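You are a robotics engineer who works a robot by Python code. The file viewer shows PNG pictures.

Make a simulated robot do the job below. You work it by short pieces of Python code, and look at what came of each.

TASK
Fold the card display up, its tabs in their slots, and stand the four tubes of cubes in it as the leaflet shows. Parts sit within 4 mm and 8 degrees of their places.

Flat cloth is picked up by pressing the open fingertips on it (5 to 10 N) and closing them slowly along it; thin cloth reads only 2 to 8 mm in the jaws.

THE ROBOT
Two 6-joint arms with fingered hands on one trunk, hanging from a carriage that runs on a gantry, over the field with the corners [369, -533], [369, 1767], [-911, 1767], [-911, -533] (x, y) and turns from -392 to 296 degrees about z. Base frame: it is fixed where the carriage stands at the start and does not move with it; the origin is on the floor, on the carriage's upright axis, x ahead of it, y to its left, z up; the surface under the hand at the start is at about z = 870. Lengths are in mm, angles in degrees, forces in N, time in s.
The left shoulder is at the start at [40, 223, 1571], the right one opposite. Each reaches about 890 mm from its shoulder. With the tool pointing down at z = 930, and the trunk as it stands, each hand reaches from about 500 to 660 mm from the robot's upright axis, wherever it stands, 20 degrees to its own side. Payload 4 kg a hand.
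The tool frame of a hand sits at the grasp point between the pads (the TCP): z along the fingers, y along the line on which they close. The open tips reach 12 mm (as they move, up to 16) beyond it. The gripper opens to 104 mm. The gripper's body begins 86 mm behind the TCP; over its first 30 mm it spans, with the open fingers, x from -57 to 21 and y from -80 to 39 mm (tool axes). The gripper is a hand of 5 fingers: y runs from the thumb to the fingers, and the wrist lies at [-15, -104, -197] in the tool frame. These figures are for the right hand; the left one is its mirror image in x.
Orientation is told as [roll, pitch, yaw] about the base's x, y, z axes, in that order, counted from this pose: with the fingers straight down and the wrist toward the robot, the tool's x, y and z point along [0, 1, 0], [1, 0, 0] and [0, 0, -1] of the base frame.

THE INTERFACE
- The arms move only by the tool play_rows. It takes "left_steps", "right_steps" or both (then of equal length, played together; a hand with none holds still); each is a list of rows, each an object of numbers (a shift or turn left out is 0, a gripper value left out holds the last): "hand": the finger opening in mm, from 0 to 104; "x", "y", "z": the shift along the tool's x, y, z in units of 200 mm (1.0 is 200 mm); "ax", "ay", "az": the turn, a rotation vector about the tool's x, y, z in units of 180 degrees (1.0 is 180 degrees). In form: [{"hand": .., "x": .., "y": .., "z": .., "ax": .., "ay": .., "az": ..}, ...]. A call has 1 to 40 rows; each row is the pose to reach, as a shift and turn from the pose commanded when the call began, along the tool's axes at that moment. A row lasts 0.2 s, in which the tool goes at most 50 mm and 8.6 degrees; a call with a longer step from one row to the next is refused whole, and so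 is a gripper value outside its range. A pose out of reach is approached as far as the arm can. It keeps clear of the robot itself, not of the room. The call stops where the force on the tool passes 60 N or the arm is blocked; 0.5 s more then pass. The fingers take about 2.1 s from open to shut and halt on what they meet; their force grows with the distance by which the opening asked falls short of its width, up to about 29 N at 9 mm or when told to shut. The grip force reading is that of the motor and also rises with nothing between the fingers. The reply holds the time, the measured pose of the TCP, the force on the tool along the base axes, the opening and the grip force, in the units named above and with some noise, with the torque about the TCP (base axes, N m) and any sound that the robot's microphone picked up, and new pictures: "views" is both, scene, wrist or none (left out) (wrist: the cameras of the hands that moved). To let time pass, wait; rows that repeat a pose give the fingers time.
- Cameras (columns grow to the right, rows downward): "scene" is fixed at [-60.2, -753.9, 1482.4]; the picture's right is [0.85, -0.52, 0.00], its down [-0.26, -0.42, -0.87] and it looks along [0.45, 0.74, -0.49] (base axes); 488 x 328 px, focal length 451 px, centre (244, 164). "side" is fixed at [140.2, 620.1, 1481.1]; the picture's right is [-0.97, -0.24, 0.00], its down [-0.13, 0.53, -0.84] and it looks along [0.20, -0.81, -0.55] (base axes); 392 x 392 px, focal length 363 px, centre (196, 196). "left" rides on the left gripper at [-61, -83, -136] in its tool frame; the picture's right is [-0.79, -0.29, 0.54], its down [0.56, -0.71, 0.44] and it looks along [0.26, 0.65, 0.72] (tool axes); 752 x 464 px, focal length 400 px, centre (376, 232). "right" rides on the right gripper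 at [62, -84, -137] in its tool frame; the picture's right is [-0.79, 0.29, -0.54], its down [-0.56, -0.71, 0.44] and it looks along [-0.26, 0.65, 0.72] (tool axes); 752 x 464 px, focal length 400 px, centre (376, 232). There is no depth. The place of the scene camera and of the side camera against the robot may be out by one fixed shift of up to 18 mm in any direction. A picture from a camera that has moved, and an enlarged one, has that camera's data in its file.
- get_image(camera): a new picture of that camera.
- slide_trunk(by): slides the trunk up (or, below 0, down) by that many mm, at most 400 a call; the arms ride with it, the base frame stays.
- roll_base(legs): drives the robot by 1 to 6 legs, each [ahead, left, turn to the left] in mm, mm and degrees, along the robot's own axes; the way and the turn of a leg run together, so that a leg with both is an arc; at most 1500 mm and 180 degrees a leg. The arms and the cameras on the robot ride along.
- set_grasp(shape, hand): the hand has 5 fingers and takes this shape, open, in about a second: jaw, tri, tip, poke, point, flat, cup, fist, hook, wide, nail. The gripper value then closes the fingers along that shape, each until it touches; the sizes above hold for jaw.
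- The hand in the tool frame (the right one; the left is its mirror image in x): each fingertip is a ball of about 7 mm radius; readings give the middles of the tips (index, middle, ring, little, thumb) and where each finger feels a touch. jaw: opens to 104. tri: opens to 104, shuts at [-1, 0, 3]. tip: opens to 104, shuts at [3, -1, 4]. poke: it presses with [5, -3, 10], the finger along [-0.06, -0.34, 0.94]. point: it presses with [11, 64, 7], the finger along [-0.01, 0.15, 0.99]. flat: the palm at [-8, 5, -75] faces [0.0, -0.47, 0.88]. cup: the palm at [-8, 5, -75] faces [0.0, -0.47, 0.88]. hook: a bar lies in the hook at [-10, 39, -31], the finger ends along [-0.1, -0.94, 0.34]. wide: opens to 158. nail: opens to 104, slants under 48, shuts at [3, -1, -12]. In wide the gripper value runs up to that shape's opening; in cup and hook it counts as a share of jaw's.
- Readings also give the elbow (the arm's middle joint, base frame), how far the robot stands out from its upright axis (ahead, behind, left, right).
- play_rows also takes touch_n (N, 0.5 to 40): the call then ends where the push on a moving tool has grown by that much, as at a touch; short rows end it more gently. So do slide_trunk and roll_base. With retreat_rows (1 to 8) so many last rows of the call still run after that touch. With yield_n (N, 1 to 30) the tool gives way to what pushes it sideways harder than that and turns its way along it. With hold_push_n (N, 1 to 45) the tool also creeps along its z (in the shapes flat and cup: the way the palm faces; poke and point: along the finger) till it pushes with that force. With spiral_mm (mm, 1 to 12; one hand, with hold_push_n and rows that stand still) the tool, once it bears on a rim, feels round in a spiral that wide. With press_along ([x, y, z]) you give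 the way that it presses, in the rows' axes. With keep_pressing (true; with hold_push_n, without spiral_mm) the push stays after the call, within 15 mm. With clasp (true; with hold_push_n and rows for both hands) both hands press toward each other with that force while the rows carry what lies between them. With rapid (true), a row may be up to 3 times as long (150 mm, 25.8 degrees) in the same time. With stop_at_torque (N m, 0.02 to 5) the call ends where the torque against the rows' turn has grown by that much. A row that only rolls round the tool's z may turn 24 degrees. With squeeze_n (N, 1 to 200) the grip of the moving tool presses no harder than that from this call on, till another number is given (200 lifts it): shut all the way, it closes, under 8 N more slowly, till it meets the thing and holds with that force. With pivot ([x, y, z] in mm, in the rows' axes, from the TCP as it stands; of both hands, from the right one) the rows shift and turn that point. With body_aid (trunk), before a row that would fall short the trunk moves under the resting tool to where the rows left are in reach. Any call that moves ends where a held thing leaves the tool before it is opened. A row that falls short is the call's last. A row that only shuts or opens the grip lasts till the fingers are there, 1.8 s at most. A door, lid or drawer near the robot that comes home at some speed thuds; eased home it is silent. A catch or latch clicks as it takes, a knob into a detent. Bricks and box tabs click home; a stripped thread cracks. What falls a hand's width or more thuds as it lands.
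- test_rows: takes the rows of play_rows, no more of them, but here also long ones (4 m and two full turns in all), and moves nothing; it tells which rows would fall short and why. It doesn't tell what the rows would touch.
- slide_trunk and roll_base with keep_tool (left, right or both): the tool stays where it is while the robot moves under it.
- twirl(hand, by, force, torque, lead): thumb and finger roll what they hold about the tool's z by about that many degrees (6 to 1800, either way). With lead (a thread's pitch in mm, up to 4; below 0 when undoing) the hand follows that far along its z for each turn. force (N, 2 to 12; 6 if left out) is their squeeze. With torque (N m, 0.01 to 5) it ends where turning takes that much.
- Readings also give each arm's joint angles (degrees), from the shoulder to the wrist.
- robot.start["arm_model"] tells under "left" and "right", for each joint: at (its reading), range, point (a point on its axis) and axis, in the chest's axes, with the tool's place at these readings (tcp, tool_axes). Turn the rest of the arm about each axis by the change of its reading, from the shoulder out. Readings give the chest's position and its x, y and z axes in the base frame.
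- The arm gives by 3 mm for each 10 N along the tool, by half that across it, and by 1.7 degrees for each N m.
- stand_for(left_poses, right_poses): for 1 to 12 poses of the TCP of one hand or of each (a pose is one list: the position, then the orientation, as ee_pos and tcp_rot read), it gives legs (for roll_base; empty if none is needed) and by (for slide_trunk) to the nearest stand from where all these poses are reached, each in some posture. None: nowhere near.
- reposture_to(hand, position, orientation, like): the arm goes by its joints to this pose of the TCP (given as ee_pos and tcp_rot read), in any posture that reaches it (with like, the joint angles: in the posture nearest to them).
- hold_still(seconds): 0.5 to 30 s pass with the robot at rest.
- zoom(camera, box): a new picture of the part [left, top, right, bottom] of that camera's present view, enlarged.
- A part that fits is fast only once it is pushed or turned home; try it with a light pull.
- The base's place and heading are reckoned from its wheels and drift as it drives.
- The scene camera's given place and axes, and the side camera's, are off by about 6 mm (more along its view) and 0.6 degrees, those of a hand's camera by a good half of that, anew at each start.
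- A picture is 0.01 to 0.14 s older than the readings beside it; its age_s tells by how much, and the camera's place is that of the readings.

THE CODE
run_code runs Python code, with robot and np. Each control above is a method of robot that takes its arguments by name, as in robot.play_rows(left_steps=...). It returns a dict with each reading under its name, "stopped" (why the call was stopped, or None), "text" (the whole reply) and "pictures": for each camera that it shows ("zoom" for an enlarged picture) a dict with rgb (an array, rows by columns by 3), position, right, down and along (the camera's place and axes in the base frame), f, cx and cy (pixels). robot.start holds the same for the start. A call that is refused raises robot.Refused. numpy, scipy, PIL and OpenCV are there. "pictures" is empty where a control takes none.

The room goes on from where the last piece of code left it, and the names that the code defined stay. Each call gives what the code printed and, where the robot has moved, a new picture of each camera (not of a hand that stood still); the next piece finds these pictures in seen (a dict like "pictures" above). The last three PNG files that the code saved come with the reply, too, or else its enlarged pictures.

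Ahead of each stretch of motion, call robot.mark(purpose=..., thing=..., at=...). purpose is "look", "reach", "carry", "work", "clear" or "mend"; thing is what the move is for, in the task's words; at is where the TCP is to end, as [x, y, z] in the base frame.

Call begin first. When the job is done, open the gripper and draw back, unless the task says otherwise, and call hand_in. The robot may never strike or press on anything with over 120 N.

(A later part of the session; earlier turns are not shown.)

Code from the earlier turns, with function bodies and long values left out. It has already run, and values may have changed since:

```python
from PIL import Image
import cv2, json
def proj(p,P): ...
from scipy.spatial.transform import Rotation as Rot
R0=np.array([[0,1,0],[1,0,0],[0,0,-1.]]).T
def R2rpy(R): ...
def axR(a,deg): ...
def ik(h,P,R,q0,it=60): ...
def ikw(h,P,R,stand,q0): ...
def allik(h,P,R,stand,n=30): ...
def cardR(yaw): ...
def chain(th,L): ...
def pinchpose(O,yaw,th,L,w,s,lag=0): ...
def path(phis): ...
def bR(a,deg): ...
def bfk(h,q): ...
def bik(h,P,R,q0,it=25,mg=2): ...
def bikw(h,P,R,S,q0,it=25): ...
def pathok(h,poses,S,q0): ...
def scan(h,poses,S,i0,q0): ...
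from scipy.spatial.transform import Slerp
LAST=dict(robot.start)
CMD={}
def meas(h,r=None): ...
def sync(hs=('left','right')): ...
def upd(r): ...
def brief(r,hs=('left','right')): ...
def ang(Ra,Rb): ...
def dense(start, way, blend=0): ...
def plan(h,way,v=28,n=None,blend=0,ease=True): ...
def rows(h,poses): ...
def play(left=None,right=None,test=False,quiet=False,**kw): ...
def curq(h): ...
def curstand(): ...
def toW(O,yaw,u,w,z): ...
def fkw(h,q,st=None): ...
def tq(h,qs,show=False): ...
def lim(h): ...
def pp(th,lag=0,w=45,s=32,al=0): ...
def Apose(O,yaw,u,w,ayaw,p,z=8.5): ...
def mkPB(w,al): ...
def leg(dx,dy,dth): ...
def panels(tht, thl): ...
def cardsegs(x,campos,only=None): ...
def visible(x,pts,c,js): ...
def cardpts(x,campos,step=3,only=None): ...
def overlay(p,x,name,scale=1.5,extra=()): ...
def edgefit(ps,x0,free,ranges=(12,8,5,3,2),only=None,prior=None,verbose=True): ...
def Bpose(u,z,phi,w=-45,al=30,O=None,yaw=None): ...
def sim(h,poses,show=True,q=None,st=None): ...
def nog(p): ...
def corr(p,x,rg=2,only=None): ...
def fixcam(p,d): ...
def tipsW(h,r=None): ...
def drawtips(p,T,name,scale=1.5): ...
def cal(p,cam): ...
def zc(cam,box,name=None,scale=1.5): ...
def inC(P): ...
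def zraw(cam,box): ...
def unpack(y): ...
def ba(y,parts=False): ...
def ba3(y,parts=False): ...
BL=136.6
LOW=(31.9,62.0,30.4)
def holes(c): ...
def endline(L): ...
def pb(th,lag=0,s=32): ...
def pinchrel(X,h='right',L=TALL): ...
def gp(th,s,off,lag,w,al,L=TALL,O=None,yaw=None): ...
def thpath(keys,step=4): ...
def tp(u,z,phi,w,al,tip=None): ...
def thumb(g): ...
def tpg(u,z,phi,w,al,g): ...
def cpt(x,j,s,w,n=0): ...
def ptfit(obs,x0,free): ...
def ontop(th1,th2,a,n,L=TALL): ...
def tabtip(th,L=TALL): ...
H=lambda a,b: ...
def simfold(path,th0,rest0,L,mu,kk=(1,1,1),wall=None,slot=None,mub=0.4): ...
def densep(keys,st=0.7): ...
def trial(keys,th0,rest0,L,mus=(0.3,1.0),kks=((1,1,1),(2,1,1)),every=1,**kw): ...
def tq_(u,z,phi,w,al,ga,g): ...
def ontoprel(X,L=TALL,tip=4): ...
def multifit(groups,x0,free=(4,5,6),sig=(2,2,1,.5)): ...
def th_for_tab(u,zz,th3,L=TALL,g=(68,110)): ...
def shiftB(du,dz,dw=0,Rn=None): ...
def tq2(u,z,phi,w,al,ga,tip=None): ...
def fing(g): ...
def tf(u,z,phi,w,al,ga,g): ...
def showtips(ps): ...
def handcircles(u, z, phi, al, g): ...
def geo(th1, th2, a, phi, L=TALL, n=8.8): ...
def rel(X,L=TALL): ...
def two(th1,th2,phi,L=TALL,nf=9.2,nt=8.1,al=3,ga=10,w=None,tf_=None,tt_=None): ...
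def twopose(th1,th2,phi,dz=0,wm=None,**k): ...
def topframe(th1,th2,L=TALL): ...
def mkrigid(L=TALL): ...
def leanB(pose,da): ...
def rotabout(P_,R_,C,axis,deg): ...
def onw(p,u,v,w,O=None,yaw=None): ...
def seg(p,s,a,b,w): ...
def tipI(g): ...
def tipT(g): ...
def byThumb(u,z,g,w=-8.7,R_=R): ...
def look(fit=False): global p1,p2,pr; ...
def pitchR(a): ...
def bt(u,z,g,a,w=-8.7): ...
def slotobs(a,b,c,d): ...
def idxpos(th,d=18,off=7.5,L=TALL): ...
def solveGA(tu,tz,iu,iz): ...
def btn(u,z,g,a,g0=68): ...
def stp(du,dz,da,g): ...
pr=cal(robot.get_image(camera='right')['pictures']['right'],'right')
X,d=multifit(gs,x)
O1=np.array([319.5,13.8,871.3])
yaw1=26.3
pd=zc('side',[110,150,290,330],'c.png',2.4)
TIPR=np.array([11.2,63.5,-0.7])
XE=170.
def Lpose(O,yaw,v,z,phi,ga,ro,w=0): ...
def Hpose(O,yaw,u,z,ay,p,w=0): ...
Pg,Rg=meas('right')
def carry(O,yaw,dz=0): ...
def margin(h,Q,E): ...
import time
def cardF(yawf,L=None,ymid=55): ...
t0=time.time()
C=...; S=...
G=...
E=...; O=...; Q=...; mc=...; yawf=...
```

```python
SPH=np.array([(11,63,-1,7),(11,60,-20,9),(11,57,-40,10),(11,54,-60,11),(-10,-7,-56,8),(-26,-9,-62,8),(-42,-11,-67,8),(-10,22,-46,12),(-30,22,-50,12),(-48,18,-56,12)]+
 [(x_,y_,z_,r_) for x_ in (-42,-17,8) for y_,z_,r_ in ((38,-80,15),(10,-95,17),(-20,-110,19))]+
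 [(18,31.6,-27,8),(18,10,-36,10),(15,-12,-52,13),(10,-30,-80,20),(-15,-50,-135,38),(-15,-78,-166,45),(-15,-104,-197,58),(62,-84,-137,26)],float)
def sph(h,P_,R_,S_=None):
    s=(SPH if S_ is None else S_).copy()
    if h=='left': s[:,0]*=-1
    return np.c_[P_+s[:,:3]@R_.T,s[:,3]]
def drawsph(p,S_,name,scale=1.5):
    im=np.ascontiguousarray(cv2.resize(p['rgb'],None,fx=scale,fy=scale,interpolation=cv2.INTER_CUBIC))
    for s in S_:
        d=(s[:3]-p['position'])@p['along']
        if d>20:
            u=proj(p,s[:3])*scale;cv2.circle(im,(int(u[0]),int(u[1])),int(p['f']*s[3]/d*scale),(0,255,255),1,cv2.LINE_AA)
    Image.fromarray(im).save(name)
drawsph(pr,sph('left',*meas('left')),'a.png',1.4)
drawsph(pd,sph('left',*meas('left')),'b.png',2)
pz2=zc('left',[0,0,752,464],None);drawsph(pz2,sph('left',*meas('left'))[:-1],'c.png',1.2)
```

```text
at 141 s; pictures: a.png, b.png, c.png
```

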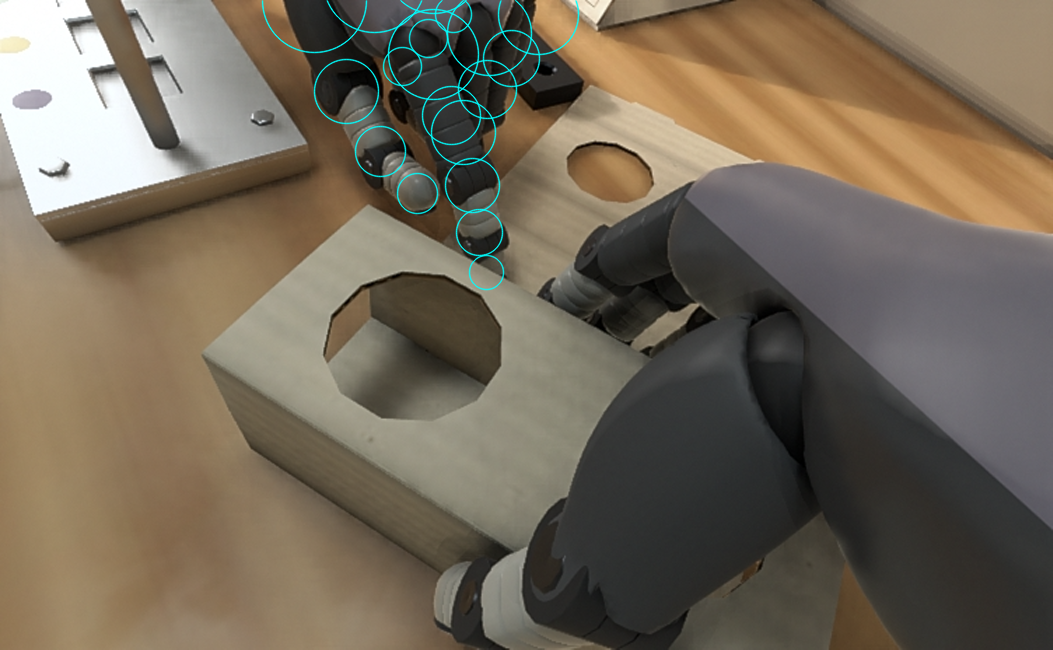

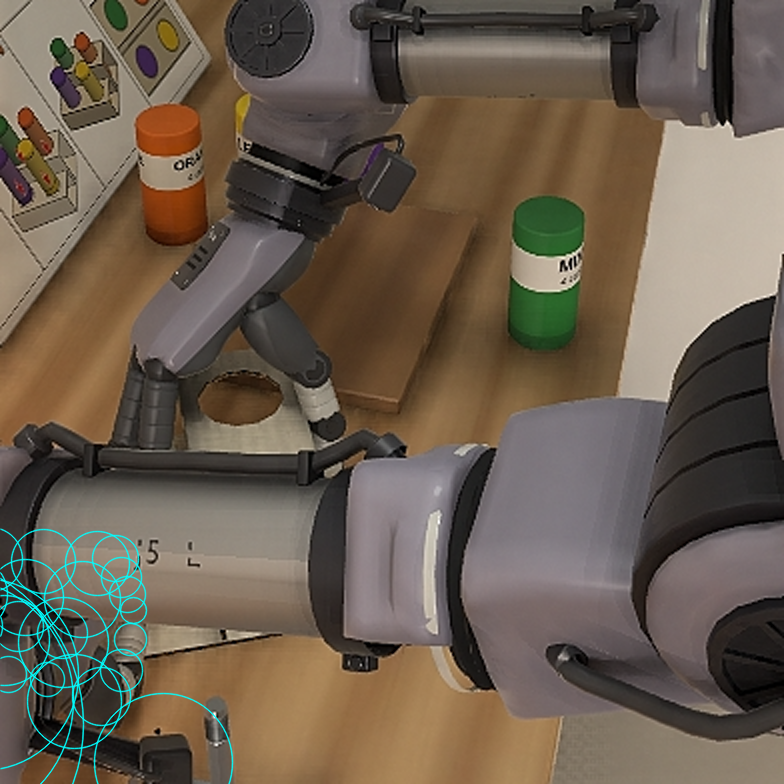

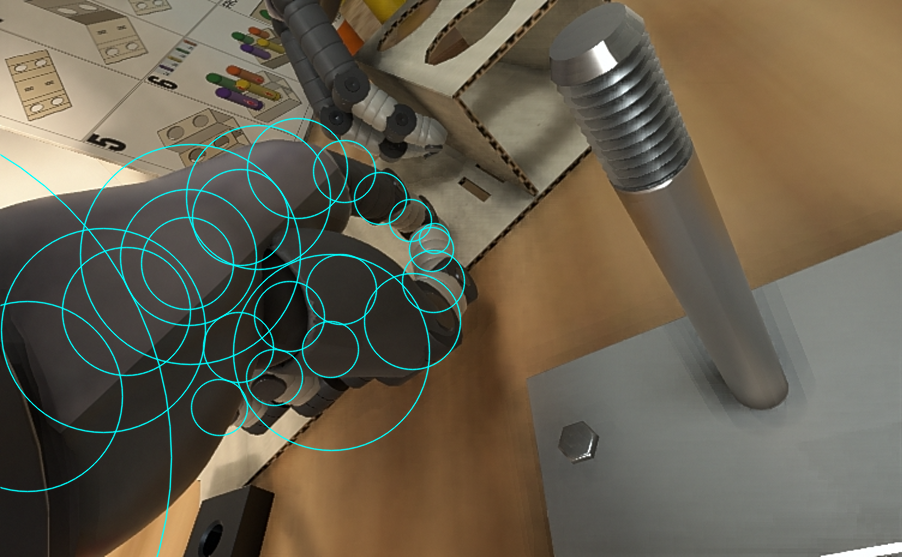

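```python
TUB={'orange':(492,-222),'yellow':(428,-240),'purple':(388,-330),'green':(227,-174)}
def dbox(Sx,lo,hi):
    d=np.maximum(np.maximum(lo-Sx[:,:3],Sx[:,:3]-hi),0);return np.linalg.norm(d,axis=1)-Sx[:,3]
def dcyl(Sx,c,r_,ztop):
    a=np.maximum(np.linalg.norm(Sx[:,:2]-np.array(c),axis=1)-r_,0);b=np.maximum(Sx[:,2]-ztop,0);return np.hypot(a,b)-Sx[:,3]
def envd(Sx,tubes=True):
    d=dict(table=dbox(Sx,np.array([166,-900,700.]),np.array([900,900,869.8])),plate=dbox(Sx,np.array([255,195,860.]),np.array([362,500,888.])),post=dcyl(Sx,(305,222),8,965),board=dbox(Sx,np.array([290,-285,860.]),np.array([442,-68,882.])))
    if tubes:
        for k,c in TUB.items(): d[k]=dcyl(Sx,c,22,975 if k=='yellow' else 963)
    return d
def inCard(Sx,O,yaw): return np.c_[(Sx[:,:3]-O)@cardR(yaw),Sx[:,3]]
def dtall(Sx,O,yaw): return dbox(inCard(Sx,O,yaw),np.array([-2,-78,0.]),np.array([66,78,57.]))
def dd(A,B): return (np.linalg.norm(A[:,None,:3]-B[None,:,:3],axis=2)-A[:,None,3]-B[None,:,3])
def Hpose(O,yaw,u,z,ay,p,w=0,al=0):
    Rm=cardR(yaw)@axR([0,0,1],ay)@axR([0,1,0],-p)@R0@axR([0,1,0],al)
    return toW(O,yaw,u,w,z)-Rm@TIPR,Rm
yawf=130;Of=cardF(yawf,ymid=63);print(Of)
def Lkeys(y):
    ro,ga,f0,f2,f3,ro3=y
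    return [Lpose(Of,yawf,-116,-14,f0,ga,ro,4),Lpose(Of,yawf,-102,20,(f0+f2)/2,ga,ro,-2),Lpose(Of,yawf,-72,11,f2,ga,ro,-6),
            Lpose(Of,yawf,-82,-14,f0,ga,ro,6),Lpose(Of,yawf,-60,45,f0+4,ga,ro,4),Lpose(Of,yawf,-15,70,(f0+f3)/2,ga,(ro+ro3)/2),Lpose(Of,yawf,45,40,f3,ga,ro3)]
def Rkeys(y): return [Hpose(Of,yawf,189,8,y[0],y[1],-8,y[2]),Hpose(Of,yawf,48,64,y[3],y[4],0,y[5])]
G=np.array([[hd,f,l,z] for hd in (-5,5,15) for f in (340,400,460) for l in (-40,-20,0,20) for z in (1380,1450)],float)
C=toW(Of,yawf,130,0,0);S=np.array([[*(C[:2]-(cardR(hd)@np.array([f,l,0]))[:2]),hd,z] for hd,f,l,z in G])
rng=np.random.default_rng(0);Ls=[];Rs=[];t0=time.time()
for _ in range(60):
    y=rng.uniform([10,-15,26,40,48,10],[70,20,33,50,60,80]);ps=Lkeys(y)
    cl=min(min(v[3:].min() for v in envd(sph('left',*p)).values()) for p in ps)
    if cl<8: continue
    Q,E=scan('left',ps,S,6,np.array([0,0,80,60,-70,-110.]));Ls.append((y,cl,margin('left',Q,E),Q))
for _ in range(150):
    y=rng.uniform([-80,0,-25,-60,0,-20],[10,28,35,10,20,25]);ps=Rkeys(y)
    cl=min(min(min(v[3:].min() for v in envd(sph('right',*p)).values()),dtall(sph('right',*p),Of,yawf)[3:].min()) for p in ps)
    if cl<12: continue
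    Q,E=scan('right',ps,S,0,np.array([0,0,80,60,-80,-100.]));Rs.append((y,cl,margin('right',Q,E),Q))
ML=np.array([a[2] for a in Ls]);MR=np.array([a[2] for a in Rs]);tot=np.minimum(ML.max(0),MR.max(0))
for i in np.argsort(-tot)[:8]:
    a=Ls[ML[:,i].argmax()];b=Rs[MR[:,i].argmax()]
    print(G[i],S[i].round(),'L',a[0].round(),round(a[1]),a[2][i].round(),'R',b[0].round(),round(b[1]),b[2][i].round())
print(len(Ls),len(Rs),time.time()-t0)
```

```text
[299.4 -28.9 871.3]
[  -5.  340.  -40. 1380.] [-119.  140.   -5. 1380.] L [15. 14. 32. 42. 59. 14.] 10 -99.0 R [-54.  22.  -9. -55.  14.  16.] 12 1.0
[  -5.  340.  -40. 1450.] [-119.  140.   -5. 1450.] L [15. 14. 32. 42. 59. 14.] 10 -99.0 R [-54.  22.  -9. -55.  14.  16.] 12 4.0
[  -5.  340.  -20. 1380.] [-121.  120.   -5. 1380.] L [15. 14. 32. 42. 59. 14.] 10 -99.0 R [-13.   2.   1. -32.   4.  22.] 18 -99.0
[  -5.  340.  -20. 1450.] [-121.  120.   -5. 1450.] L [15. 14. 32. 42. 59. 14.] 10 -99.0 R [-13.   2.   1. -32.   4.  22.] 18 -99.0
[  -5.  340.    0. 1380.] [-123.  100.   -5. 1380.] L [15. 14. 32. 42. 59. 14.] 10 -99.0 R [-13.   2.   1. -32.   4.  22.] 18 -99.0
[  -5.  340.    0. 1450.] [-123.  100.   -5. 1450.] L [15. 14. 32. 42. 59. 14.] 10 -99.0 R [-13.   2.   1. -32.   4.  22.] 18 -99.0
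[  -5.  340.   20. 1380.] [-125.   80.   -5. 1380.] L [15. 14. 32. 42. 59. 14.] 10 -99.0 R [-13.   2.   1. -32.   4.  22.] 18 -99.0
[  -5.  340.   20. 1450.] [-125.   80.   -5. 1450.] L [15. 14. 32. 42. 59. 14.] 10 -99.0 R [-13.   2.   1. -32.   4.  22.] 18 -99.0
9 42 5.499427080154419
at 141 s; pictures: none, as the robot has not moved
```

```python
for yawf in (130,150):
    Of=cardF(yawf,ymid=63)
    for y in ([30,0,30,45,55,30],[45,10,30,45,55,45],[0,0,30,45,55,0],[70,10,30,45,55,70],[90,25,30,45,55,90]):
        out=[]
        for p in Lkeys(y):
            e=envd(sph('left',*p));k=min(e,key=lambda k:e[k][3:].min());out.append((k[:2],int(e[k][3:].argmin()+3),int(e[k][3:].min())))
        print(yawf,y,out)
```

```text
130 [30, 0, 30, 45, 55, 30] [('ta', 9, 0), ('ta', 5, 19), ('ta', 4, 8), ('ta', 8, -11), ('ta', 21, 15), ('ta', 21, 43), ('ta', 20, 31)]
130 [45, 10, 30, 45, 55, 45] [('ta', 6, 16), ('ta', 20, 29), ('ta', 20, 8), ('ta', 6, 0), ('ta', 21, 21), ('ta', 21, 51), ('ta', 20, 35)]
130 [0, 0, 30, 45, 55, 0] [('ta', 9, 20), ('ta', 9, 14), ('ta', 8, 6), ('ta', 9, 0), ('ta', 6, 19), ('ta', 21, 42), ('ta', 21, 27)]
130 [70, 10, 30, 45, 55, 70] [('ta', 4, 17), ('ta', 20, 21), ('ta', 20, 10), ('ta', 21, 0), ('ta', 20, 35), ('ta', 26, 66), ('po', 23, 38)]
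130 [90, 25, 30, 45, 55, 90] [('ta', 20, 30), ('ta', 19, 34), ('ta', 19, 18), ('ta', 20, 9), ('ta', 19, 47), ('ta', 19, 76), ('ta', 19, 51)]
150 [30, 0, 30, 45, 55, 30] [('ta', 9, 35), ('ta', 8, 42), ('ta', 19, 19), ('ta', 9, 7), ('ta', 20, 28), ('ta', 21, 43), ('ta', 20, 31)]
150 [45, 10, 30, 45, 55, 45] [('ta', 9, 46), ('ta', 19, 46), ('ta', 19, 19), ('ta', 8, 20), ('ta', 20, 32), ('ta', 21, 51), ('ta', 20, 35)]
150 [0, 0, 30, 45, 55, 0] [('ta', 9, 58), ('ta', 9, 46), ('ta', 9, 21), ('ta', 9, 29), ('ta', 9, 33), ('ta', 21, 44), ('ta', 21, 27)]
150 [70, 10, 30, 45, 55, 70] [('ta', 7, 46), ('ta', 19, 41), ('ta', 19, 16), ('ta', 7, 20), ('ta', 20, 37), ('ta', 20, 67), ('ta', 19, 45)]
150 [90, 25, 30, 45, 55, 90] [('ta', 19, 53), ('ta', 19, 47), ('ta', 19, 22), ('ta', 19, 25), ('ta', 19, 49), ('ta', 19, 76), ('ta', 19, 51)]
at 141 s; pictures: none, as the robot has not moved
```

```python
yawf=150;Of=cardF(yawf,ymid=62);print(Of)
G=np.array([[hd,f,l,z] for hd in (15,25,35) for f in (340,400,460) for l in (-30,-10,10,30) for z in (1380,1450)],float)
C=toW(Of,yawf,130,0,0);S=np.array([[*(C[:2]-(cardR(hd)@np.array([f,l,0]))[:2]),hd,z] for hd,f,l,z in G])
rng=np.random.default_rng(0);Ls=[];Rs=[];t0=time.time()
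for _ in range(70):
    y=rng.uniform([20,-15,26,38,45,10],[75,15,33,48,58,70]);ps=Lkeys(y)
    cl=min(min(v[3:].min() for v in envd(sph('left',*p)).values()) for p in ps)
    if cl<10: continue
    Q,E=scan('left',ps,S,6,np.array([0,0,80,60,-70,-110.]));Ls.append((y,cl,margin('left',Q,E),Q))
for _ in range(250):
    y=rng.uniform([-80,0,-25,-60,0,-20],[10,28,35,10,20,25]);ps=Rkeys(y)
    cl=min(min(min(v[3:].min() for v in envd(sph('right',*p)).values()),dtall(sph('right',*p),Of,yawf)[3:].min()) for p in ps)
    if cl<12: continue
    Q,E=scan('right',ps,S,0,np.array([0,0,80,60,-80,-100.]));Rs.append((y,cl,margin('right',Q,E),Q))
ML=np.array([a[2] for a in Ls]);MR=np.array([a[2] for a in Rs]);tot=np.minimum(ML.max(0),MR.max(0))
for i in np.argsort(-tot)[:8]:
    a=Ls[ML[:,i].argmax()];b=Rs[MR[:,i].argmax()]
    print(G[i],S[i].round(),'L',a[0].round(),round(a[1]),a[2][i].round(),'R',b[0].round(),round(b[1]),b[2][i].round())
print(len(Ls),len(Rs),time.time()-t0)
```

```text
[348.2   2.  871.3]
[  15.  400.  -30. 1450.] [-158.   -8.   15. 1450.] L [63.  2. 28. 44. 45. 53.] 11 2.0 R [-27.  15. -24.  -5.   8. -15.] 13 2.0
[  25.  460.  -30. 1450.] [-194. -100.   25. 1450.] L [59.  4. 30. 39. 48. 44.] 12 4.0 R [-27.  15. -24.  -5.   8. -15.] 13 1.0
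[  15.  460.  -30. 1380.] [-216.  -23.   15. 1380.] L [63.  2. 28. 44. 45. 53.] 11 2.0 R [-27.  15. -24.  -5.   8. -15.] 13 1.0
[  15.  340.  -10. 1380.] [ -95.  -11.   15. 1380.] L [63.  2. 28. 44. 45. 53.] 11 2.0 R [-67.   0.   1.  -7.  12.  -5.] 17 -99.0
[  15.  340.   10. 1380.] [ -90.  -31.   15. 1380.] L [63.  2. 28. 44. 45. 53.] 11 6.0 R [-67.   0.   1.  -7.  12.  -5.] 17 -99.0
[  15.  340.   10. 1450.] [ -90.  -31.   15. 1450.] L [59.  4. 30. 39. 48. 44.] 12 6.0 R [-67.   0.   1.  -7.  12.  -5.] 17 -99.0
[  15.  340.   30. 1380.] [ -85.  -50.   15. 1380.] L [63.  2. 28. 44. 45. 53.] 11 9.0 R [-67.   0.   1.  -7.  12.  -5.] 17 -99.0
[  15.  340.  -30. 1380.] [-101.    8.   15. 1380.] L [53.  7. 30. 47. 56. 10.] 17 -99.0 R [-67.   0.   1.  -7.  12.  -5.] 17 -99.0
39 73 12.350713014602661
at 141 s; pictures: none, as the robot has not moved
```

```python
def Hpose(O,yaw,u,z,ga,phi,ro,w=0):
    Rm=cardR(yaw+ga)@axR([0,1,0],phi-90)@R0@axR([0,0,1],-ro)
    return toW(O,yaw,u,w,z)-Rm@TIPR,Rm
def Rkeys(y): return [Hpose(Of,yawf,189,8,y[0],y[1],y[2],-4),Hpose(Of,yawf,48,64,y[3],y[4],y[5],0)]
G=np.array([[hd,f,l,z] for hd in (15,25,35) for f in (340,400,460) for l in (-10,15,40) for z in (1380,1450)],float)
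S=np.array([[*(C[:2]-(cardR(hd)@np.array([f,l,0]))[:2]),hd,z] for hd,f,l,z in G])
L2=[]
for y,cl,_,_ in Ls:
    Q,E=scan('left',Lkeys(y),S,6,np.array([0,0,80,60,-70,-110.]));L2.append((y,cl,margin('left',Q,E),Q))
Rs=[];t0=time.time()
for _ in range(400):
    y=rng.uniform([-60,48,-70],[10,80,70]);y=np.r_[y,y[0],max(y[1],68),y[2]];ps=Rkeys(y)
    cl=min(min(min(v[3:].min() for v in envd(sph('right',*p)).values()),dtall(sph('right',*p),Of,yawf)[3:].min()) for p in ps)
    if cl<11: continue
    Q,E=scan('right',ps,S,0,np.array([0,0,80,60,-80,-100.]));Rs.append((y,cl,margin('right',Q,E),Q))
ML=np.array([a[2] for a in L2]);MR=np.array([a[2] for a in Rs]);tot=np.minimum(ML.max(0),MR.max(0))
for i in np.argsort(-tot)[:10]:
    a=L2[ML[:,i].argmax()];b=Rs[MR[:,i].argmax()]
    print(G[i],S[i].round(),'L',a[0].round(),round(a[1]),a[2][i].round(),'R',b[0].round(),round(b[1]),b[2][i].round(),b[3][i,0].round())
print(len(Rs),time.time()-t0)
```

```text
[  15.  340.  -10. 1380.] [ -95.  -11.   15. 1380.] L [63.  2. 28. 44. 45. 53.] 11 2.0 R [-58.  80. -29. -58.  80. -29.] 20 -99.0 [-26.  -9. 130.   8. -85. -72.]
[  15.  340.  -10. 1450.] [ -95.  -11.   15. 1450.] L [63.  2. 28. 44. 45. 53.] 11 4.0 R [-58.  80. -29. -58.  80. -29.] 20 -99.0 [-28.  -9. 115.  19. -68. -70.]
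[  15.  340.   15. 1380.] [ -89.  -35.   15. 1380.] L [63.  2. 28. 44. 45. 53.] 11 7.0 R [-58.  80. -29. -58.  80. -29.] 20 -99.0 [-21.  -9. 133.  -6. -92. -79.]
[  15.  340.   15. 1450.] [ -89.  -35.   15. 1450.] L [33.  7. 31. 45. 46. 31.] 18 7.0 R [-58.  80. -29. -58.  80. -29.] 20 -99.0 [-27.  -9. 115.  14. -69. -72.]
[  15.  340.   40. 1380.] [ -82.  -60.   15. 1380.] L [68.  0. 28. 48. 49. 21.] 12 10.0 R [-58.  80. -29. -58.  80. -29.] 20 -99.0 [  -2.   -9.  139.  -60.  -90. -113.]
[  15.  340.   40. 1450.] [ -82.  -60.   15. 1450.] L [52.  3. 33. 39. 51. 55.] 13 10.0 R [-58.  80. -29. -58.  80. -29.] 20 -99.0 [-27.  -9. 116.   9. -72. -74.]
[  15.  400.  -10. 1380.] [-153.  -27.   15. 1380.] L [63.  2. 28. 44. 45. 53.] 11 3.0 R [-58.  80. -29. -58.  80. -29.] 20 -99.0 [-18.  -9. 122.   9. -83. -64.]
[  15.  400.  -10. 1450.] [-153.  -27.   15. 1450.] L [63.  2. 28. 44. 45. 53.] 11 5.0 R [-58.  80. -29. -58.  80. -29.] 20 -99.0 [-19.  -9. 108.  18. -68. -64.]
[  15.  400.   15. 1380.] [-147.  -51.   15. 1380.] L [63.  2. 28. 44. 45. 53.] 11 8.0 R [-58.  80. -29. -58.  80. -29.] 20 -99.0 [-16.  -9. 124.   1. -86. -68.]
[  15.  400.   15. 1450.] [-147.  -51.   15. 1450.] L [59.  4. 30. 39. 48. 44.] 12 8.0 R [-58.  80. -29. -58.  80. -29.] 20 -99.0 [-18.  -9. 108.  14. -69. -65.]
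71 4.514742612838745
at 141 s; pictures: none, as the robot has not moved
```

```python
st=np.array([[-147,-51,15,1450.],[-170,-110,25,1450.]])
for y in ([0,55,50],[0,55,-50],[-20,60,40],[-20,60,-40],[-30,65,0],[0,50,80],[0,50,-80],[-20,45,90],[-20,45,-90]):
    p=Hpose(Of,yawf,189,8,*y,-4);s=sph('right',*p);e=envd(s);e['tall']=dtall(s,Of,yawf);k=min(e,key=lambda k:e[k][3:].min())
    wr=p[0]+p[1]@np.array([-15,-104,-197.])
    Q,E=scan('right',[p],st,0,np.array([0,0,80,60,-80,-100.]))
    print(y,'wrist card',(cardR(yawf).T@(wr-Of)).round(),'robot',(cardR(25).T@(wr-[-170,-110,0])).round(),k,e[k][3:].argmin()+3,e[k][3:].min().round(),Q[1,0].round(),E[:,0].round())
```

```text
[0, 55, 50] wrist card [   5. -149.  119.] robot [637. -28. 990.] tall 26 -20.0 [  53.   -9.    4.   27. -104. -166.] [220. 169.]
[0, 55, -50] wrist card [-28. 107.  96.] robot [ 445. -202.  967.] tall 23 -30.0 [ 17.  -5.  58.  60. -85. -75.] [0. 0.]
[-20, 60, 40] wrist card [-38. -57. 122.] robot [ 586. -115.  994.] tall 26 -15.0 [  52.   -9.    4.   41.  -93. -152.] [119.  72.]
[-20, 60, -40] wrist card [  9. 155. 105.] robot [ 385. -199.  977.] tall 12 -19.0 [  4.  -7.  77.  57. -75. -71.] [3. 0.]
[-30, 65, 0] wrist card [-27.  91. 115.] robot [ 458. -192.  986.] tall 23 -13.0 [  18.   -7.   60.   56.  -86. -101.] [18.  0.]
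[0, 50, 80] wrist card [  60. -174.  156.] robot [ 625.   31. 1028.] table 19 14.0 [  53.   -9.    6.   16. -104. -170.] [330. 255.]
[0, 50, -80] wrist card [ 21. 156. 123.] robot [ 377. -190.  994.] tall 12 -17.0 [  1.  -9.  82.  48. -77. -40.] [31.  1.]
[-20, 45, 90] wrist card [  19. -120.  165.] robot [ 605.  -33. 1037.] tall 26 -4.0 [  49.   -9.   14.   25. -103. -170.] [267. 195.]
[-20, 45, -90] wrist card [ 98. 207. 128.] robot [ 291. -156. 1000.] table 9 -5.0 [-13.  -9.  96.  38. -61. -19.] [89. 83.]
at 141 s; pictures: none, as the robot has not moved
```

```python
def dlow(Sx,O,yaw): return dbox(inCard(Sx,O,yaw),np.array([73,-78,0.]),np.array([138.1,78,33.4]))
def evalY(Y,verbose=False):
    hd,f,l,z=Y[:4];st=np.array([*(C[:2]-(cardR(hd)@np.array([f,l,0]))[:2]),hd,z])
    pl=Lkeys(Y[4:10]);prr=Rkeys(Y[10:16])
    cl=min(min(v[3:].min() for v in envd(sph('left',*p)).values()) for p in pl)
    cl2=dlow(sph('left',*pl[-1]),Of,yawf)[3:].min()
    cr=min(min(min(v[3:].min() for v in envd(sph('right',*p)).values()),dtall(sph('right',*p),Of,yawf)[3:].min()) for p in prr)
    ch=min(dd(sph('left',*pl[2]),sph('right',*prr[0]))[1:,1:].min(),dd(sph('left',*pl[-1]),sph('right',*prr[1])).min())
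    QL,EL=scan('left',[pl[i] for i in (0,2,3,6)],st[None],3,np.array([10,0,70,60,-70,-110.]));QR,ER=scan('right',prr,st[None],0,np.array([10,0,70,60,-80,-100.]))
    def mg(h,Q,E):
        L=lim(h).copy().astype(float);L[1,0]=-10;L[2,0]=12
        m=np.minimum(Q-L[:,0],L[:,1]-Q);m[...,[0,2,3,4,5]]*=.6;return m.min()-E.max()*.1
    ml,mr=mg('left',QL,EL),mg('right',QR,ER)
    if verbose: print(st.round(),'cl',round(cl),round(cl2),round(cr),round(ch),'m',round(ml,1),round(mr,1));print(QL[0].round(),QR[0].round())
    return min(ml,mr)-max(0,12-cl)-max(0,7-cl2)-max(0,12-cr)-max(0,12-ch)
lo=np.array([0,320,-70,1330,0,-20,26,38,45,0,-70,60,-70,-70,60,-70.]);hi=np.array([40,520,40,1560,80,20,33,50,60,80,10,88,60,10,88,60.])
Y=np.array([20,420,-25,1450,55,3,30,44,50,50,-40,72,-10,-30,75,0.]);b=evalY(Y,True);t0=time.time();rng=np.random.default_rng(1);k=0
while time.time()-t0<50:
    Yn=np.clip(Y+(hi-lo)*rng.normal(size=16)*0.07*(rng.random(16)<.35),lo,hi);v=evalY(Yn);k+=1
    if v>=b: Y,b=Yn,v
print(k,b,Y.round());evalY(Y,True)
```

```text
[-168.  -53.   20. 1450.] cl 14 2 6 25 m 2.3 1.4
[[   1.   11.   61.  101.  -81. -162.]
 [  -1.    6.   81.   80.  -77. -135.]
 [   4.    8.   59.   98.  -80. -162.]
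 [   8.   -8.   78.   61.  -74. -120.]] [[  1.  -9.  86.  46. -82. -84.]
 [ 28.   3.  62.  54. -99. -97.]]
584 1.690645672230228 [  13.  478.  -21. 1458.   57.    2.   29.   43.   54.   62.  -33.   75.  -17.  -46.   77.  -28.]
[-234.  -24.   13. 1458.] cl 13 7 13 25 m 1.7 1.7
[[   7.   10.   53.  101.  -77. -166.]
 [   5.    5.   72.   80.  -72. -138.]
 [  12.    7.   48.   99.  -76. -167.]
 [  21.   -8.   63.   54.  -74. -124.]] [[ 16.  -8.  67.  44. -83. -88.]
 [ 17.   2.  78.  48. -78. -64.]]
at 141 s; pictures: none, as the robot has not moved
```

```python
def mg(h,Q,E):
    L=lim(h).copy().astype(float);L[1,0]=-10;L[2,0]=12
    m=np.minimum(Q-L[:,0],L[:,1]-Q);m[...,[0,2,3,4,5]]*=.6;return m.min()-E.max()*.1
def stand(hd,f,l,z): return np.array([*(C[:2]-(cardR(hd)@np.array([f,l,0]))[:2]),hd,z])
def eval1(Y,verbose=False):
    st=stand(*Y[:4]);sc=stand(*Y[:3],Y[4]);ro,ga,f0,f2=Y[5:9]
    pl=Lkeys([ro,ga,f0,f2,50,ro])[:3];prr=[Hpose(Of,yawf,189,8,*Y[9:12],-4)]
    cl=min(min(v[3:].min() for v in envd(sph('left',*p)).values()) for p in pl)
    s=sph('right',*prr[0]);cr=min(min(v[3:].min() for v in envd(s).values()),dtall(s,Of,yawf)[3:].min())
    ch=dd(sph('left',*pl[2]),s)[1:,1:].min()
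    QL,EL=scan('left',[pl[0],pl[2]],st[None],1,np.array([10,0,70,80,-70,-110.]));QR,ER=scan('right',prr,st[None],0,np.array([10,0,70,60,-80,-100.]))
    QC,EC=scan('right',[carry(Of,yawf)],sc[None],0,np.array([10,0,70,30,-90,-110.]))
    m=[mg('left',QL,EL),mg('right',QR,ER),mg('right',QC,EC)]
    if verbose: print(st.round(),sc[3].round(),'cl',round(cl),round(cr),round(ch),'m',np.round(m,1));print(QL[0].round(),QR[0].round(),QC[0].round())
    return min(m)-max(0,14-cl)-max(0,16-cr)-max(0,12-ch)
def opt(f,Y,lo,hi,T=25,seed=1):
    Y=np.array(Y,float);lo=np.array(lo,float);hi=np.array(hi,float);b=f(Y);t0=time.time();rng=np.random.default_rng(seed);n=len(Y)
    while time.time()-t0<T:
        Yn=np.clip(Y+(hi-lo)*rng.normal(size=n)*rng.choice([.03,.1])*(rng.random(n)<.4),lo,hi);v=f(Yn)
        if v>=b: Y,b=Yn,v
    print(round(b,1),Y.round());f(Y,True);return Y
Y1=opt(eval1,[45,360,-100,1420,1580,30,10,30,44,-20,78,0],[15,280,-180,1300,1450,-20,-25,26,36,-70,60,-70],[70,520,0,1600,1620,80,30,33,50,20,88,60],45)
```

```text
8.0 [  54.  356. -130. 1422. 1603.   24.   17.   28.   39.  -17.   82.  -13.]
[ -80. -143.   54. 1422.] 1603.0 cl 26 16 24 m [8.1 8.  8. ]
[[  15.    3.   32.  103.  -90. -154.]
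 [   1.   -2.   70.   87.  -79. -127.]] [[-14.  -2. 111.  40. -80. -67.]] [[  28.    0.   30.   24.  -88. -106.]]
at 141 s; pictures: none, as the robot has not moved
```

```python
S1=stand(*Y1[:4]);S1c=stand(*Y1[:3],Y1[4])
def eval2(Y,verbose=False):
    st=stand(Y[0],Y[1],Y[2],S1[3]);ro,ga,f0,f3,ro3=Y[3:8]
    pl=Lkeys([ro,ga,f0,44,f3,ro3])[3:];prr=[Hpose(Of,yawf,48,64,*Y[8:11],0)]
    cl=min(min(v[3:].min() for v in envd(sph('left',*p)).values()) for p in pl);cl2=dlow(sph('left',*pl[-1]),Of,yawf)[3:].min()
    s=sph('right',*prr[0]);cr=min(min(v[3:].min() for v in envd(s).values()),dtall(s,Of,yawf)[3:].min())
    ch=dd(sph('left',*pl[-1]),s).min()
    QL,EL=scan('left',[pl[0],pl[2],pl[3]],st[None],2,np.array([10,0,70,60,-70,-110.]));QR,ER=scan('right',prr,st[None],0,np.array([10,0,70,60,-80,-100.]))
    m=[mg('left',QL,EL),mg('right',QR,ER)]
    if verbose: print(st.round(),'cl',round(cl),round(cl2),round(cr),round(ch),'m',np.round(m,1));print(QL[0].round(),QR[0].round())
    return min(min(m),7)-max(0,15-cl)-max(0,9-cl2)-max(0,14-cr)-max(0,15-ch)-np.linalg.norm(st[:2]-S1[:2])/100-abs(Y[0]-S1[2])/15
Y2=opt(eval2,[48,380,20,25,15,30,56,25,-17,80,-13],[25,300,-100,-20,-25,26,48,-20,-70,60,-70],[70,520,100,80,30,33,62,80,20,88,60],35)
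```

```text
5.2 [ 38. 400.  47.  12.  12.  31.  62.  46.  -4.  72. -41.]
[ -50. -217.   38. 1422.] cl 37 9 18 37 m [7.2 7.1]
[[   9.   16.   34.  122.  -88. -145.]
 [  -5.   13.   94.   91.  -73. -107.]
 [   7.   -3.   89.   56.  -91. -106.]] [[  3.  -3. 101.  48. -89. -57.]]
at 141 s; pictures: none, as the robot has not moved
```

```python
S2=stand(Y2[0],Y2[1],Y2[2],S1[3])
def outline(O,yaw,n=40):
    c=[(0,-78),(264,-78),(264,78),(0,78),(0,-78)];P_=[]
    for a,b in zip(c[:-1],c[1:]):
        for t in np.arange(n)/n: P_.append(toW(O,yaw,a[0]+t*(b[0]-a[0]),a[1]+t*(b[1]-a[1]),0))
    return np.array(P_)
def postd(O,yaw):
    c=inCard(np.array([[305,220,O[2],8.]]),O,yaw);return dbox(c,np.array([0,-78,-1.]),np.array([264,78,1.]))[0]
s0=np.array(LAST['robot x, y, heading'])
def basepath(s0,s1,n=12):
    lg=leg(s1[0]-s0[0],s1[1]-s0[1],s1[2]-s0[2]);out=[];p=np.array(s0[:2],float)
    for i in range(n*10+1):
        h=s0[2]+lg[2]*i/(n*10)
        if i%10==0: out.append([*p,h])
        p=p+(cardR(h+lg[2]/(n*20))@[lg[0],lg[1],0])[:2]/(n*10)
    return np.array(out),lg
def ride(P_,R_,s0,s1,dz=0):
    Q=cardR(s1[2]-s0[2]);return Q@(P_-[s0[0],s0[1],0])+[s1[0],s1[1],dz],Q@R_
bp,lg=basepath(s0,S1);print(lg)
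PL,RL=meas('left')
Lp=Lpose(Of,yawf,-170,-14,Y1[7],Y1[6],Y1[5],4)
LpS0=ride(*Lp,S1,s0,1536-S1[3]);print('left prepose seen at S0',LpS0[0].round(),R2rpy(LpS0[1]).round(),'now',PL,R2rpy(RL).round())
Rt_=Slerp([0,1],Rot.from_matrix([RL,LpS0[1]]))(0.6).as_matrix();Pt_=np.array([385,345,1010.])
for s in bp[::2]:
    O_,R_=ride(O1,cardR(yaw1),s0,s,67);yw=yaw1+s[2]-s0[2]
    sl=sph('left',*ride(Pt_,Rt_,s0,s,67));sr=sph('right',*ride(Pg,Rg,s0,s,67))
    print(s.round(),O_.round(),round(yw),'post',round(postd(O_,yw)),'L low',(sl[:,2]-sl[:,3]).min().round(),'R',min(v.min() for v in envd(sr).values()).round(),'L-card',dbox(inCard(sl,O_,yw),np.array([0,-78,0.]),np.array([264,78,57.])).min().round())
way=plan('left',[(PL+[0,6,35],RL,104),(PL+[0,50,100],Slerp([0,1],Rot.from_matrix([RL,Rt_]))(0.25).as_matrix(),104),(Pt_,Rt_,104)],v=34,blend=25)
o=sim('left',way[::2]);print([int(min(v.min() for k,v in envd(sph('left',p[0],p[1])).items() if k!='table')) for p in way])
```

```text
[-207.93232560668682, -216.01638858811972, 56.83605444053108]
left prepose seen at S0 [372. 192. 924.] [  38.  -54. -114.] now [388.5 168.5 865.9] [  0. -10. -79.]
[ 12. 129.  -3.] [320.  14. 938.] 26 post 105 L low 1088.0 R 92.0 L-card 185.0
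[-22.  92.   6.] [301.  29. 938.] 36 post 66 L low 1088.0 R 92.0 L-card 185.0
[-49.  50.  16.] [280.  41. 938.] 45 post 22 L low 1088.0 R 86.0 L-card 185.0
[-69.   5.  25.] [257.  49. 938.] 55 post -8 L low 1088.0 R 67.0 L-card 185.0
[-81. -44.  35.] [233.  54. 938.] 64 post -8 L low 1088.0 R 72.0 L-card 185.0
[-84. -94.  44.] [209.  55. 938.] 74 post -8 L low 1088.0 R 91.0 L-card 185.0
[ -80. -143.   54.] [185.  51. 938.] 83 post 13 L low 1088.0 R 92.0 L-card 185.0
[[   1   -9   76   40  -69  -89    0    2]
 [  -3   -7   89   43  -76  -85    0   13]
 [  -7    4   99   59  -79  -85    0   16]
 [  -8   20   96   87  -74  -96    0   28]
 [  -7   30   87  108  -76 -109    0   20]]
[16, 34, 43, 49, 57, 69, 80, 96, 110, 115]
at 141 s; pictures: none, as the robot has not moved
```

```python
eu=cardR(yaw1)[:,0];ew=cardR(yaw1)[:,1]
P,R=CMD['right'];Pm,Rm=meas('right')
Rn=axR(ew,-4)@R
mid=(tipI(63)+tipT(63))/2
Pn=toW(O1,yaw1,33,3,44)-Rn@mid
print(inC(Pn+Rn@tipI(63)).round(1),inC(Pn+Rn@tipT(63)).round(1),inC(P),inC(Pn))
sl=lambda f:Slerp([0,1],Rot.from_matrix([R,Rn]))(f).as_matrix()
right=[(P,R,73),(P+(Pn-P)*.1,sl(.1),79),(P+(Pn-P)*.4,sl(.4),79),(P+(Pn-P)*.75,sl(.75),79),(Pn,Rn,74),(Pn,Rn,66),(Pn,Rn,58),(Pn,Rn,52),(Pn,Rn,52),(Pn,Rn,52)]
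CMD['left']=meas('left')
Pt_=np.array([380,300,980.])
left=nog(plan('left',[(PL+[0,6,35],RL,104),(PL+[0,50,90],Slerp([0,1],Rot.from_matrix([RL,Rt_]))(0.3).as_matrix(),104),(Pt_,Rt_,104)],v=30,blend=25))
print(len(left));sim('right',right[4:5]);sim('left',left[-1:])
robot.mark(purpose='reach',thing='tall step of the card display (grip it to turn the card)',at=Pn.round().tolist())
r=play(left=left,right=right,squeeze_n=5)
print([inC(t).round(1).tolist() for t in tipsW('right')])
p1=zc('scene',[170,150,300,237],'a.png',1.8)
```

```text
[70.2 14.5 44.6] [-4.2 -8.5 43.4] [35.7  0.2 26.7] [34.8 -2.1 45. ]
10
[[ -8  -8  92  32 -71 -42   0   5]]
[[  -6   23   84  102  -77 -112    0   62]]
left off target [ 1.3 -1.1  0.3] 0.7
right off target [ 1.7 -0.1  1.8] 0.3
t 144.0 stopped: None
  left [381.3, 298.9, 980.3] [16.2, -37.7, -93.1] F [-0.3, 1.4, 0.9] M [0.04, -0.05, -0.01] w 96.0 gf 0.0 q [-6.6, 22.5, 0.0, 85.3, 100.9, -76.3, -111.2]
  right [353.3, 27.3, 918.1] [22.7, 1.0, 36.8] F [0.9, -0.5, 0.0] M [-0.04, -0.01, -0.05] w 61.4 gf 5.5 q [-7.4, -8.4, 0.0, 92.4, 32.1, -71.8, -41.1]
  | right_touch: [[10.3, 34.7, 4.8], [-9.4, 30.5, 4.2], [-28.2, 26.6, 0.8], -, [-1.5, -33.8, 2.0]]
  | left joints allow a turn about the tool's z of: [80.0, -130.0]
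  | right joints allow a turn about the tool's z of: [10.0, -130.0]
  | robot x, y, heading: [11.7, 129.3, -3.1]
  | chest position: [11.3, 131.3, 1535.8]
[[71.9, 13.8, 45.3], [73.4, -3.7, 38.9], [73.4, -23.0, 35.4], [77.9, -46.2, 37.8], [-3.3, -9.0, 44.9]]
at 144 s; pictures: scene, right, left, side, a.png
```

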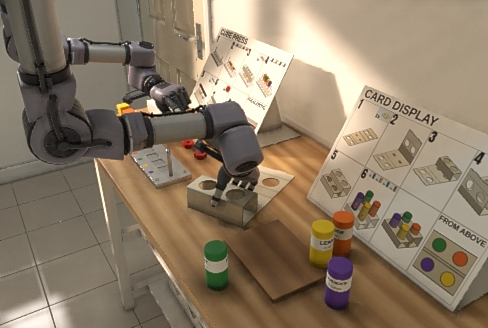

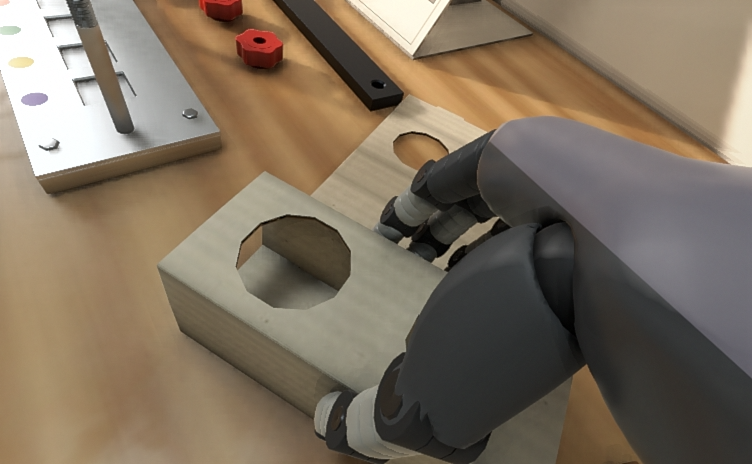

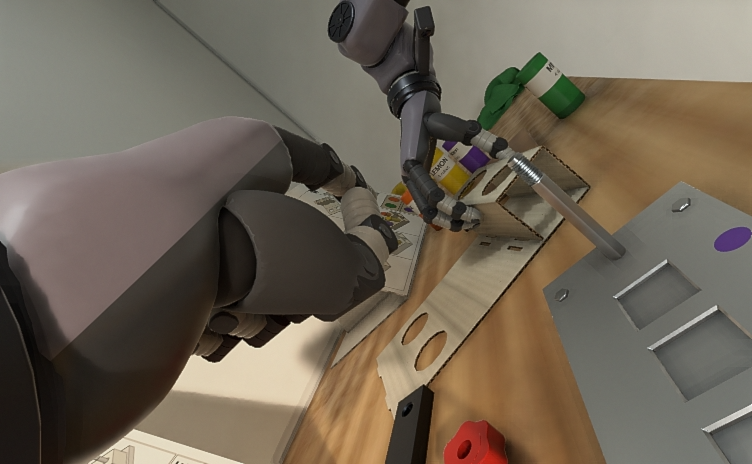

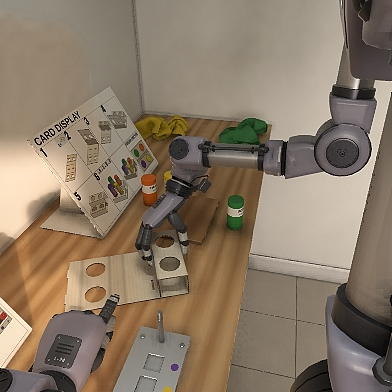

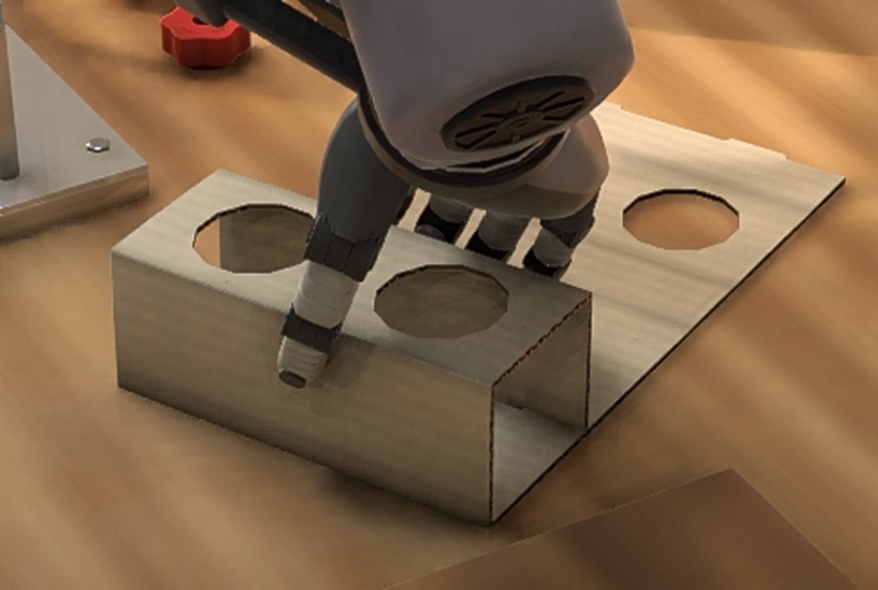

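```python
pd=zc('side',[55,215,205,325],'b.png',1.6)
pr=cal(robot.get_image(camera='right')['pictures']['right'],'right')
Xa=edgefit([p1],X,[0,1,3,4],ranges=(6,4,2));Xb=edgefit([pd],X,[0,1,3],ranges=(8,5,3,2));Xc=edgefit([pr],X,[0,1,3],ranges=(8,5,3,2))
Pg,Rg=meas('right')
P,R=CMD['right']
robot.mark(purpose='carry',thing='card display (turn it so its low flap overhangs the table edge)',at=carry(Of,yawf)[0].round().tolist())
r=play(right=nog(plan('right',[(P+[-3,-6,60],R,52)],v=16)))
p1=zc('scene',[170,110,320,237],'a.png',1.8)
pd=zc('side',[55,195,205,325],'b.png',1.6)
```

```text
fit [320.4, 13.7, 871.3, 26.3, 91.9, 86.8, 93.9, 0.0, 0.0, 0.0] n 428 inl 371
fit [319.9, 13.6, 871.3, 26.1, 92.4, 86.8, 93.9, 0.0, 0.0, 0.0] n 598 inl 539
fit [322.0, 13.0, 871.3, 26.1, 92.4, 86.8, 93.9, 0.0, 0.0, 0.0] n 261 inl 215
right off target [ 1.6 -0.6  0.7] 0.3
t 146.1 stopped: None
  right [350.2, 20.8, 977.0] [22.7, 1.0, 36.9] F [-0.1, 0.2, -0.6] M [0.01, 0.02, 0.04] w 58.9 gf 5.1 q [-9.6, -9.2, 0.0, 105.3, 30.1, -81.2, -35.9]
  | right_touch: [[10.9, 32.6, 4.3], [-8.8, 28.8, 3.7], -, -, [0.1, -33.1, 0.3]]
  | right joints allow a turn about the tool's z of: [0.0, -70.0]
  | robot x, y, heading: [11.6, 129.3, -3.1]
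  | chest position: [11.3, 131.3, 1535.8]
at 146 s; pictures: scene, right, side, a.png, b.png
```

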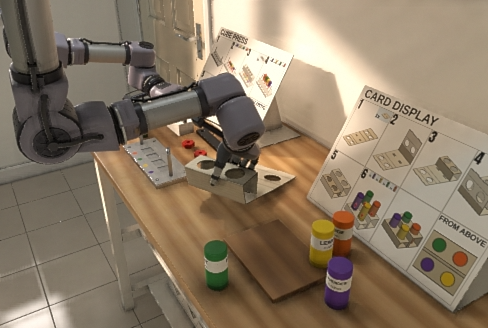

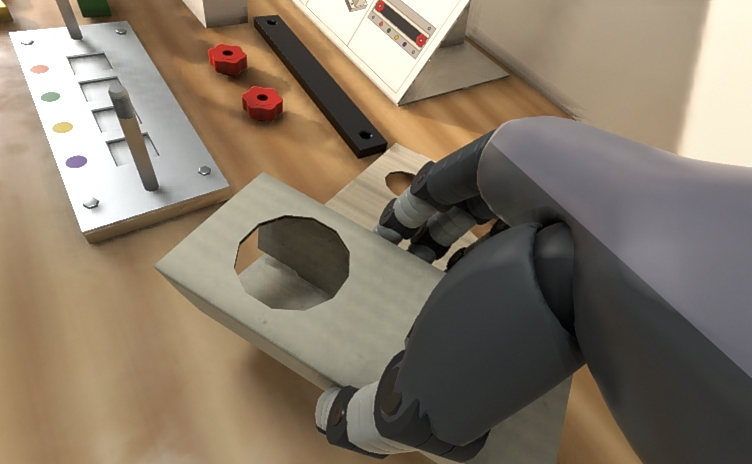

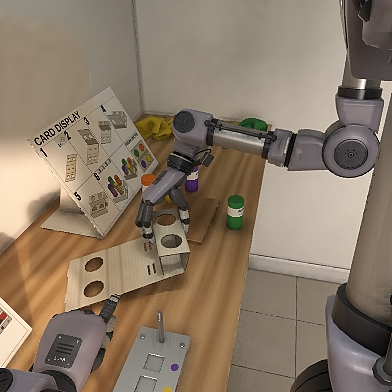

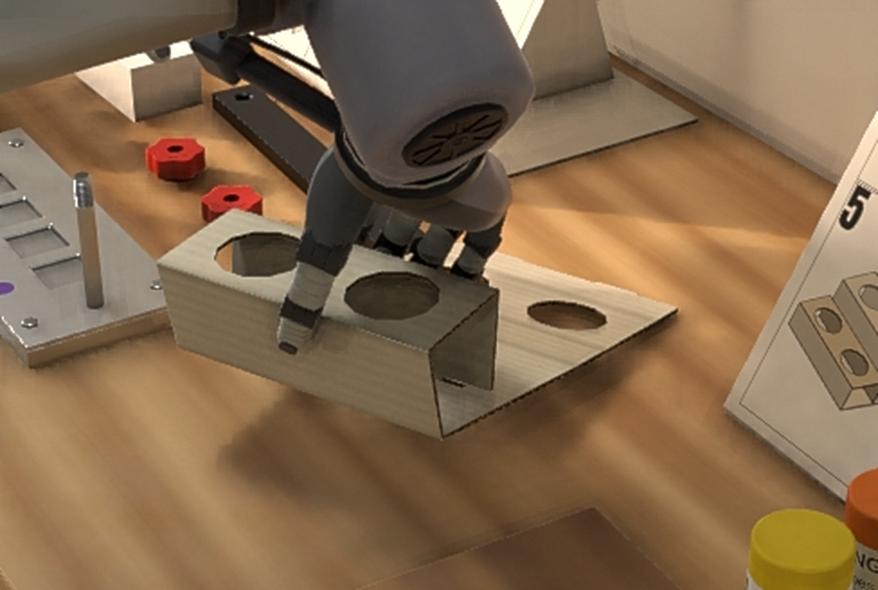

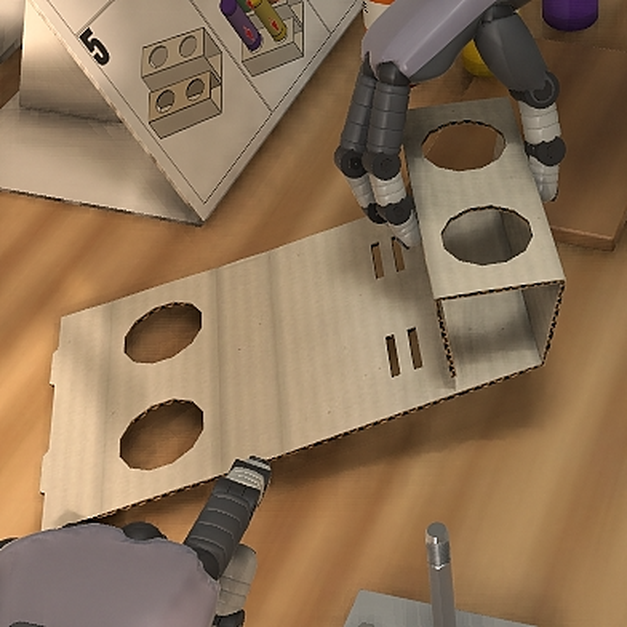

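```python
O1=np.array([320.5,13.5,871.3]);yaw1=26.2;X[:3]=O1;X[3]=yaw1
pl_=inC(Pg);Rl_=cardR(yaw1).T@Rg
def carry(O,yaw,dz=0,tilt=0):
    Q=cardR(yaw)@axR([0,1,0],-tilt);return O+Q@pl_+[0,0,dz],Q@Rl_
Pn,Rn=carry(O1+[-3,-6,0],yaw1,68,34)
way=nog(plan('right',[(Pn,Rn,52)],v=26));o=sim('right',way[::2])
# end of the carry at S1c
mid_=ride(Pn,Rn,s0,S1,67)
qs=sim('right',[(*mid_,0),(*carry((Of+np.array([185,51,871.3]))/2,117,110,34),0),(*carry(Of,yawf,60,34),0),(*carry(Of,yawf,0,30),0),(*carry(Of,yawf,0,15),0),(*carry(Of,yawf,0,0),0)],q=o[-1,:6],st=S1c)
r=play(right=way)
p1=zc('scene',[150,100,320,237],'a.png',1.8)
pd=zc('side',[55,175,215,325],'b.png',1.6)
```

```text
[[-11  -9 106  31 -80 -37   0   1]
 [-15  -5 109  40 -73 -42   0   9]
 [-20   0 112  54 -64 -50   0  13]
 [-24   6 111  70 -55 -62   0  16]
 [-25   8 110  77 -53 -68   0   7]]
[[ -25    8  111   77  -53  -68    0    0]
 [   1   18   79   89  -89  -85    0   36]
 [  37   12   19   55 -111 -128   38   60]
 [  34   10   19   51 -102 -130   60    9]
 [  35    6   19   40  -96 -121   38   11]
 [  35    1   19   28  -87 -110   17   12]]
right off target [0.7 0.7 1.8] 0.3
t 148.2 stopped: None
  right [322.1, 7.8, 999.8] [15.7, -32.6, 38.7] F [0.2, -0.7, -0.8] M [-0.02, -0.02, 0.02] w 59.4 gf 5.0 q [-25.0, 8.1, 0.0, 110.4, 77.2, -53.1, -67.4]
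  | right_touch: [[10.2, 32.9, 3.5], [-9.0, 29.5, 3.5], [-27.6, 24.7, -0.6], -, [-0.7, -33.0, 3.1]]
  | right joints allow a turn about the tool's z of: [40.0, -100.0]
  | robot x, y, heading: [11.6, 129.3, -3.1]
  | chest position: [11.2, 131.2, 1535.8]
at 148 s; pictures: scene, right, side, a.png, b.png
```

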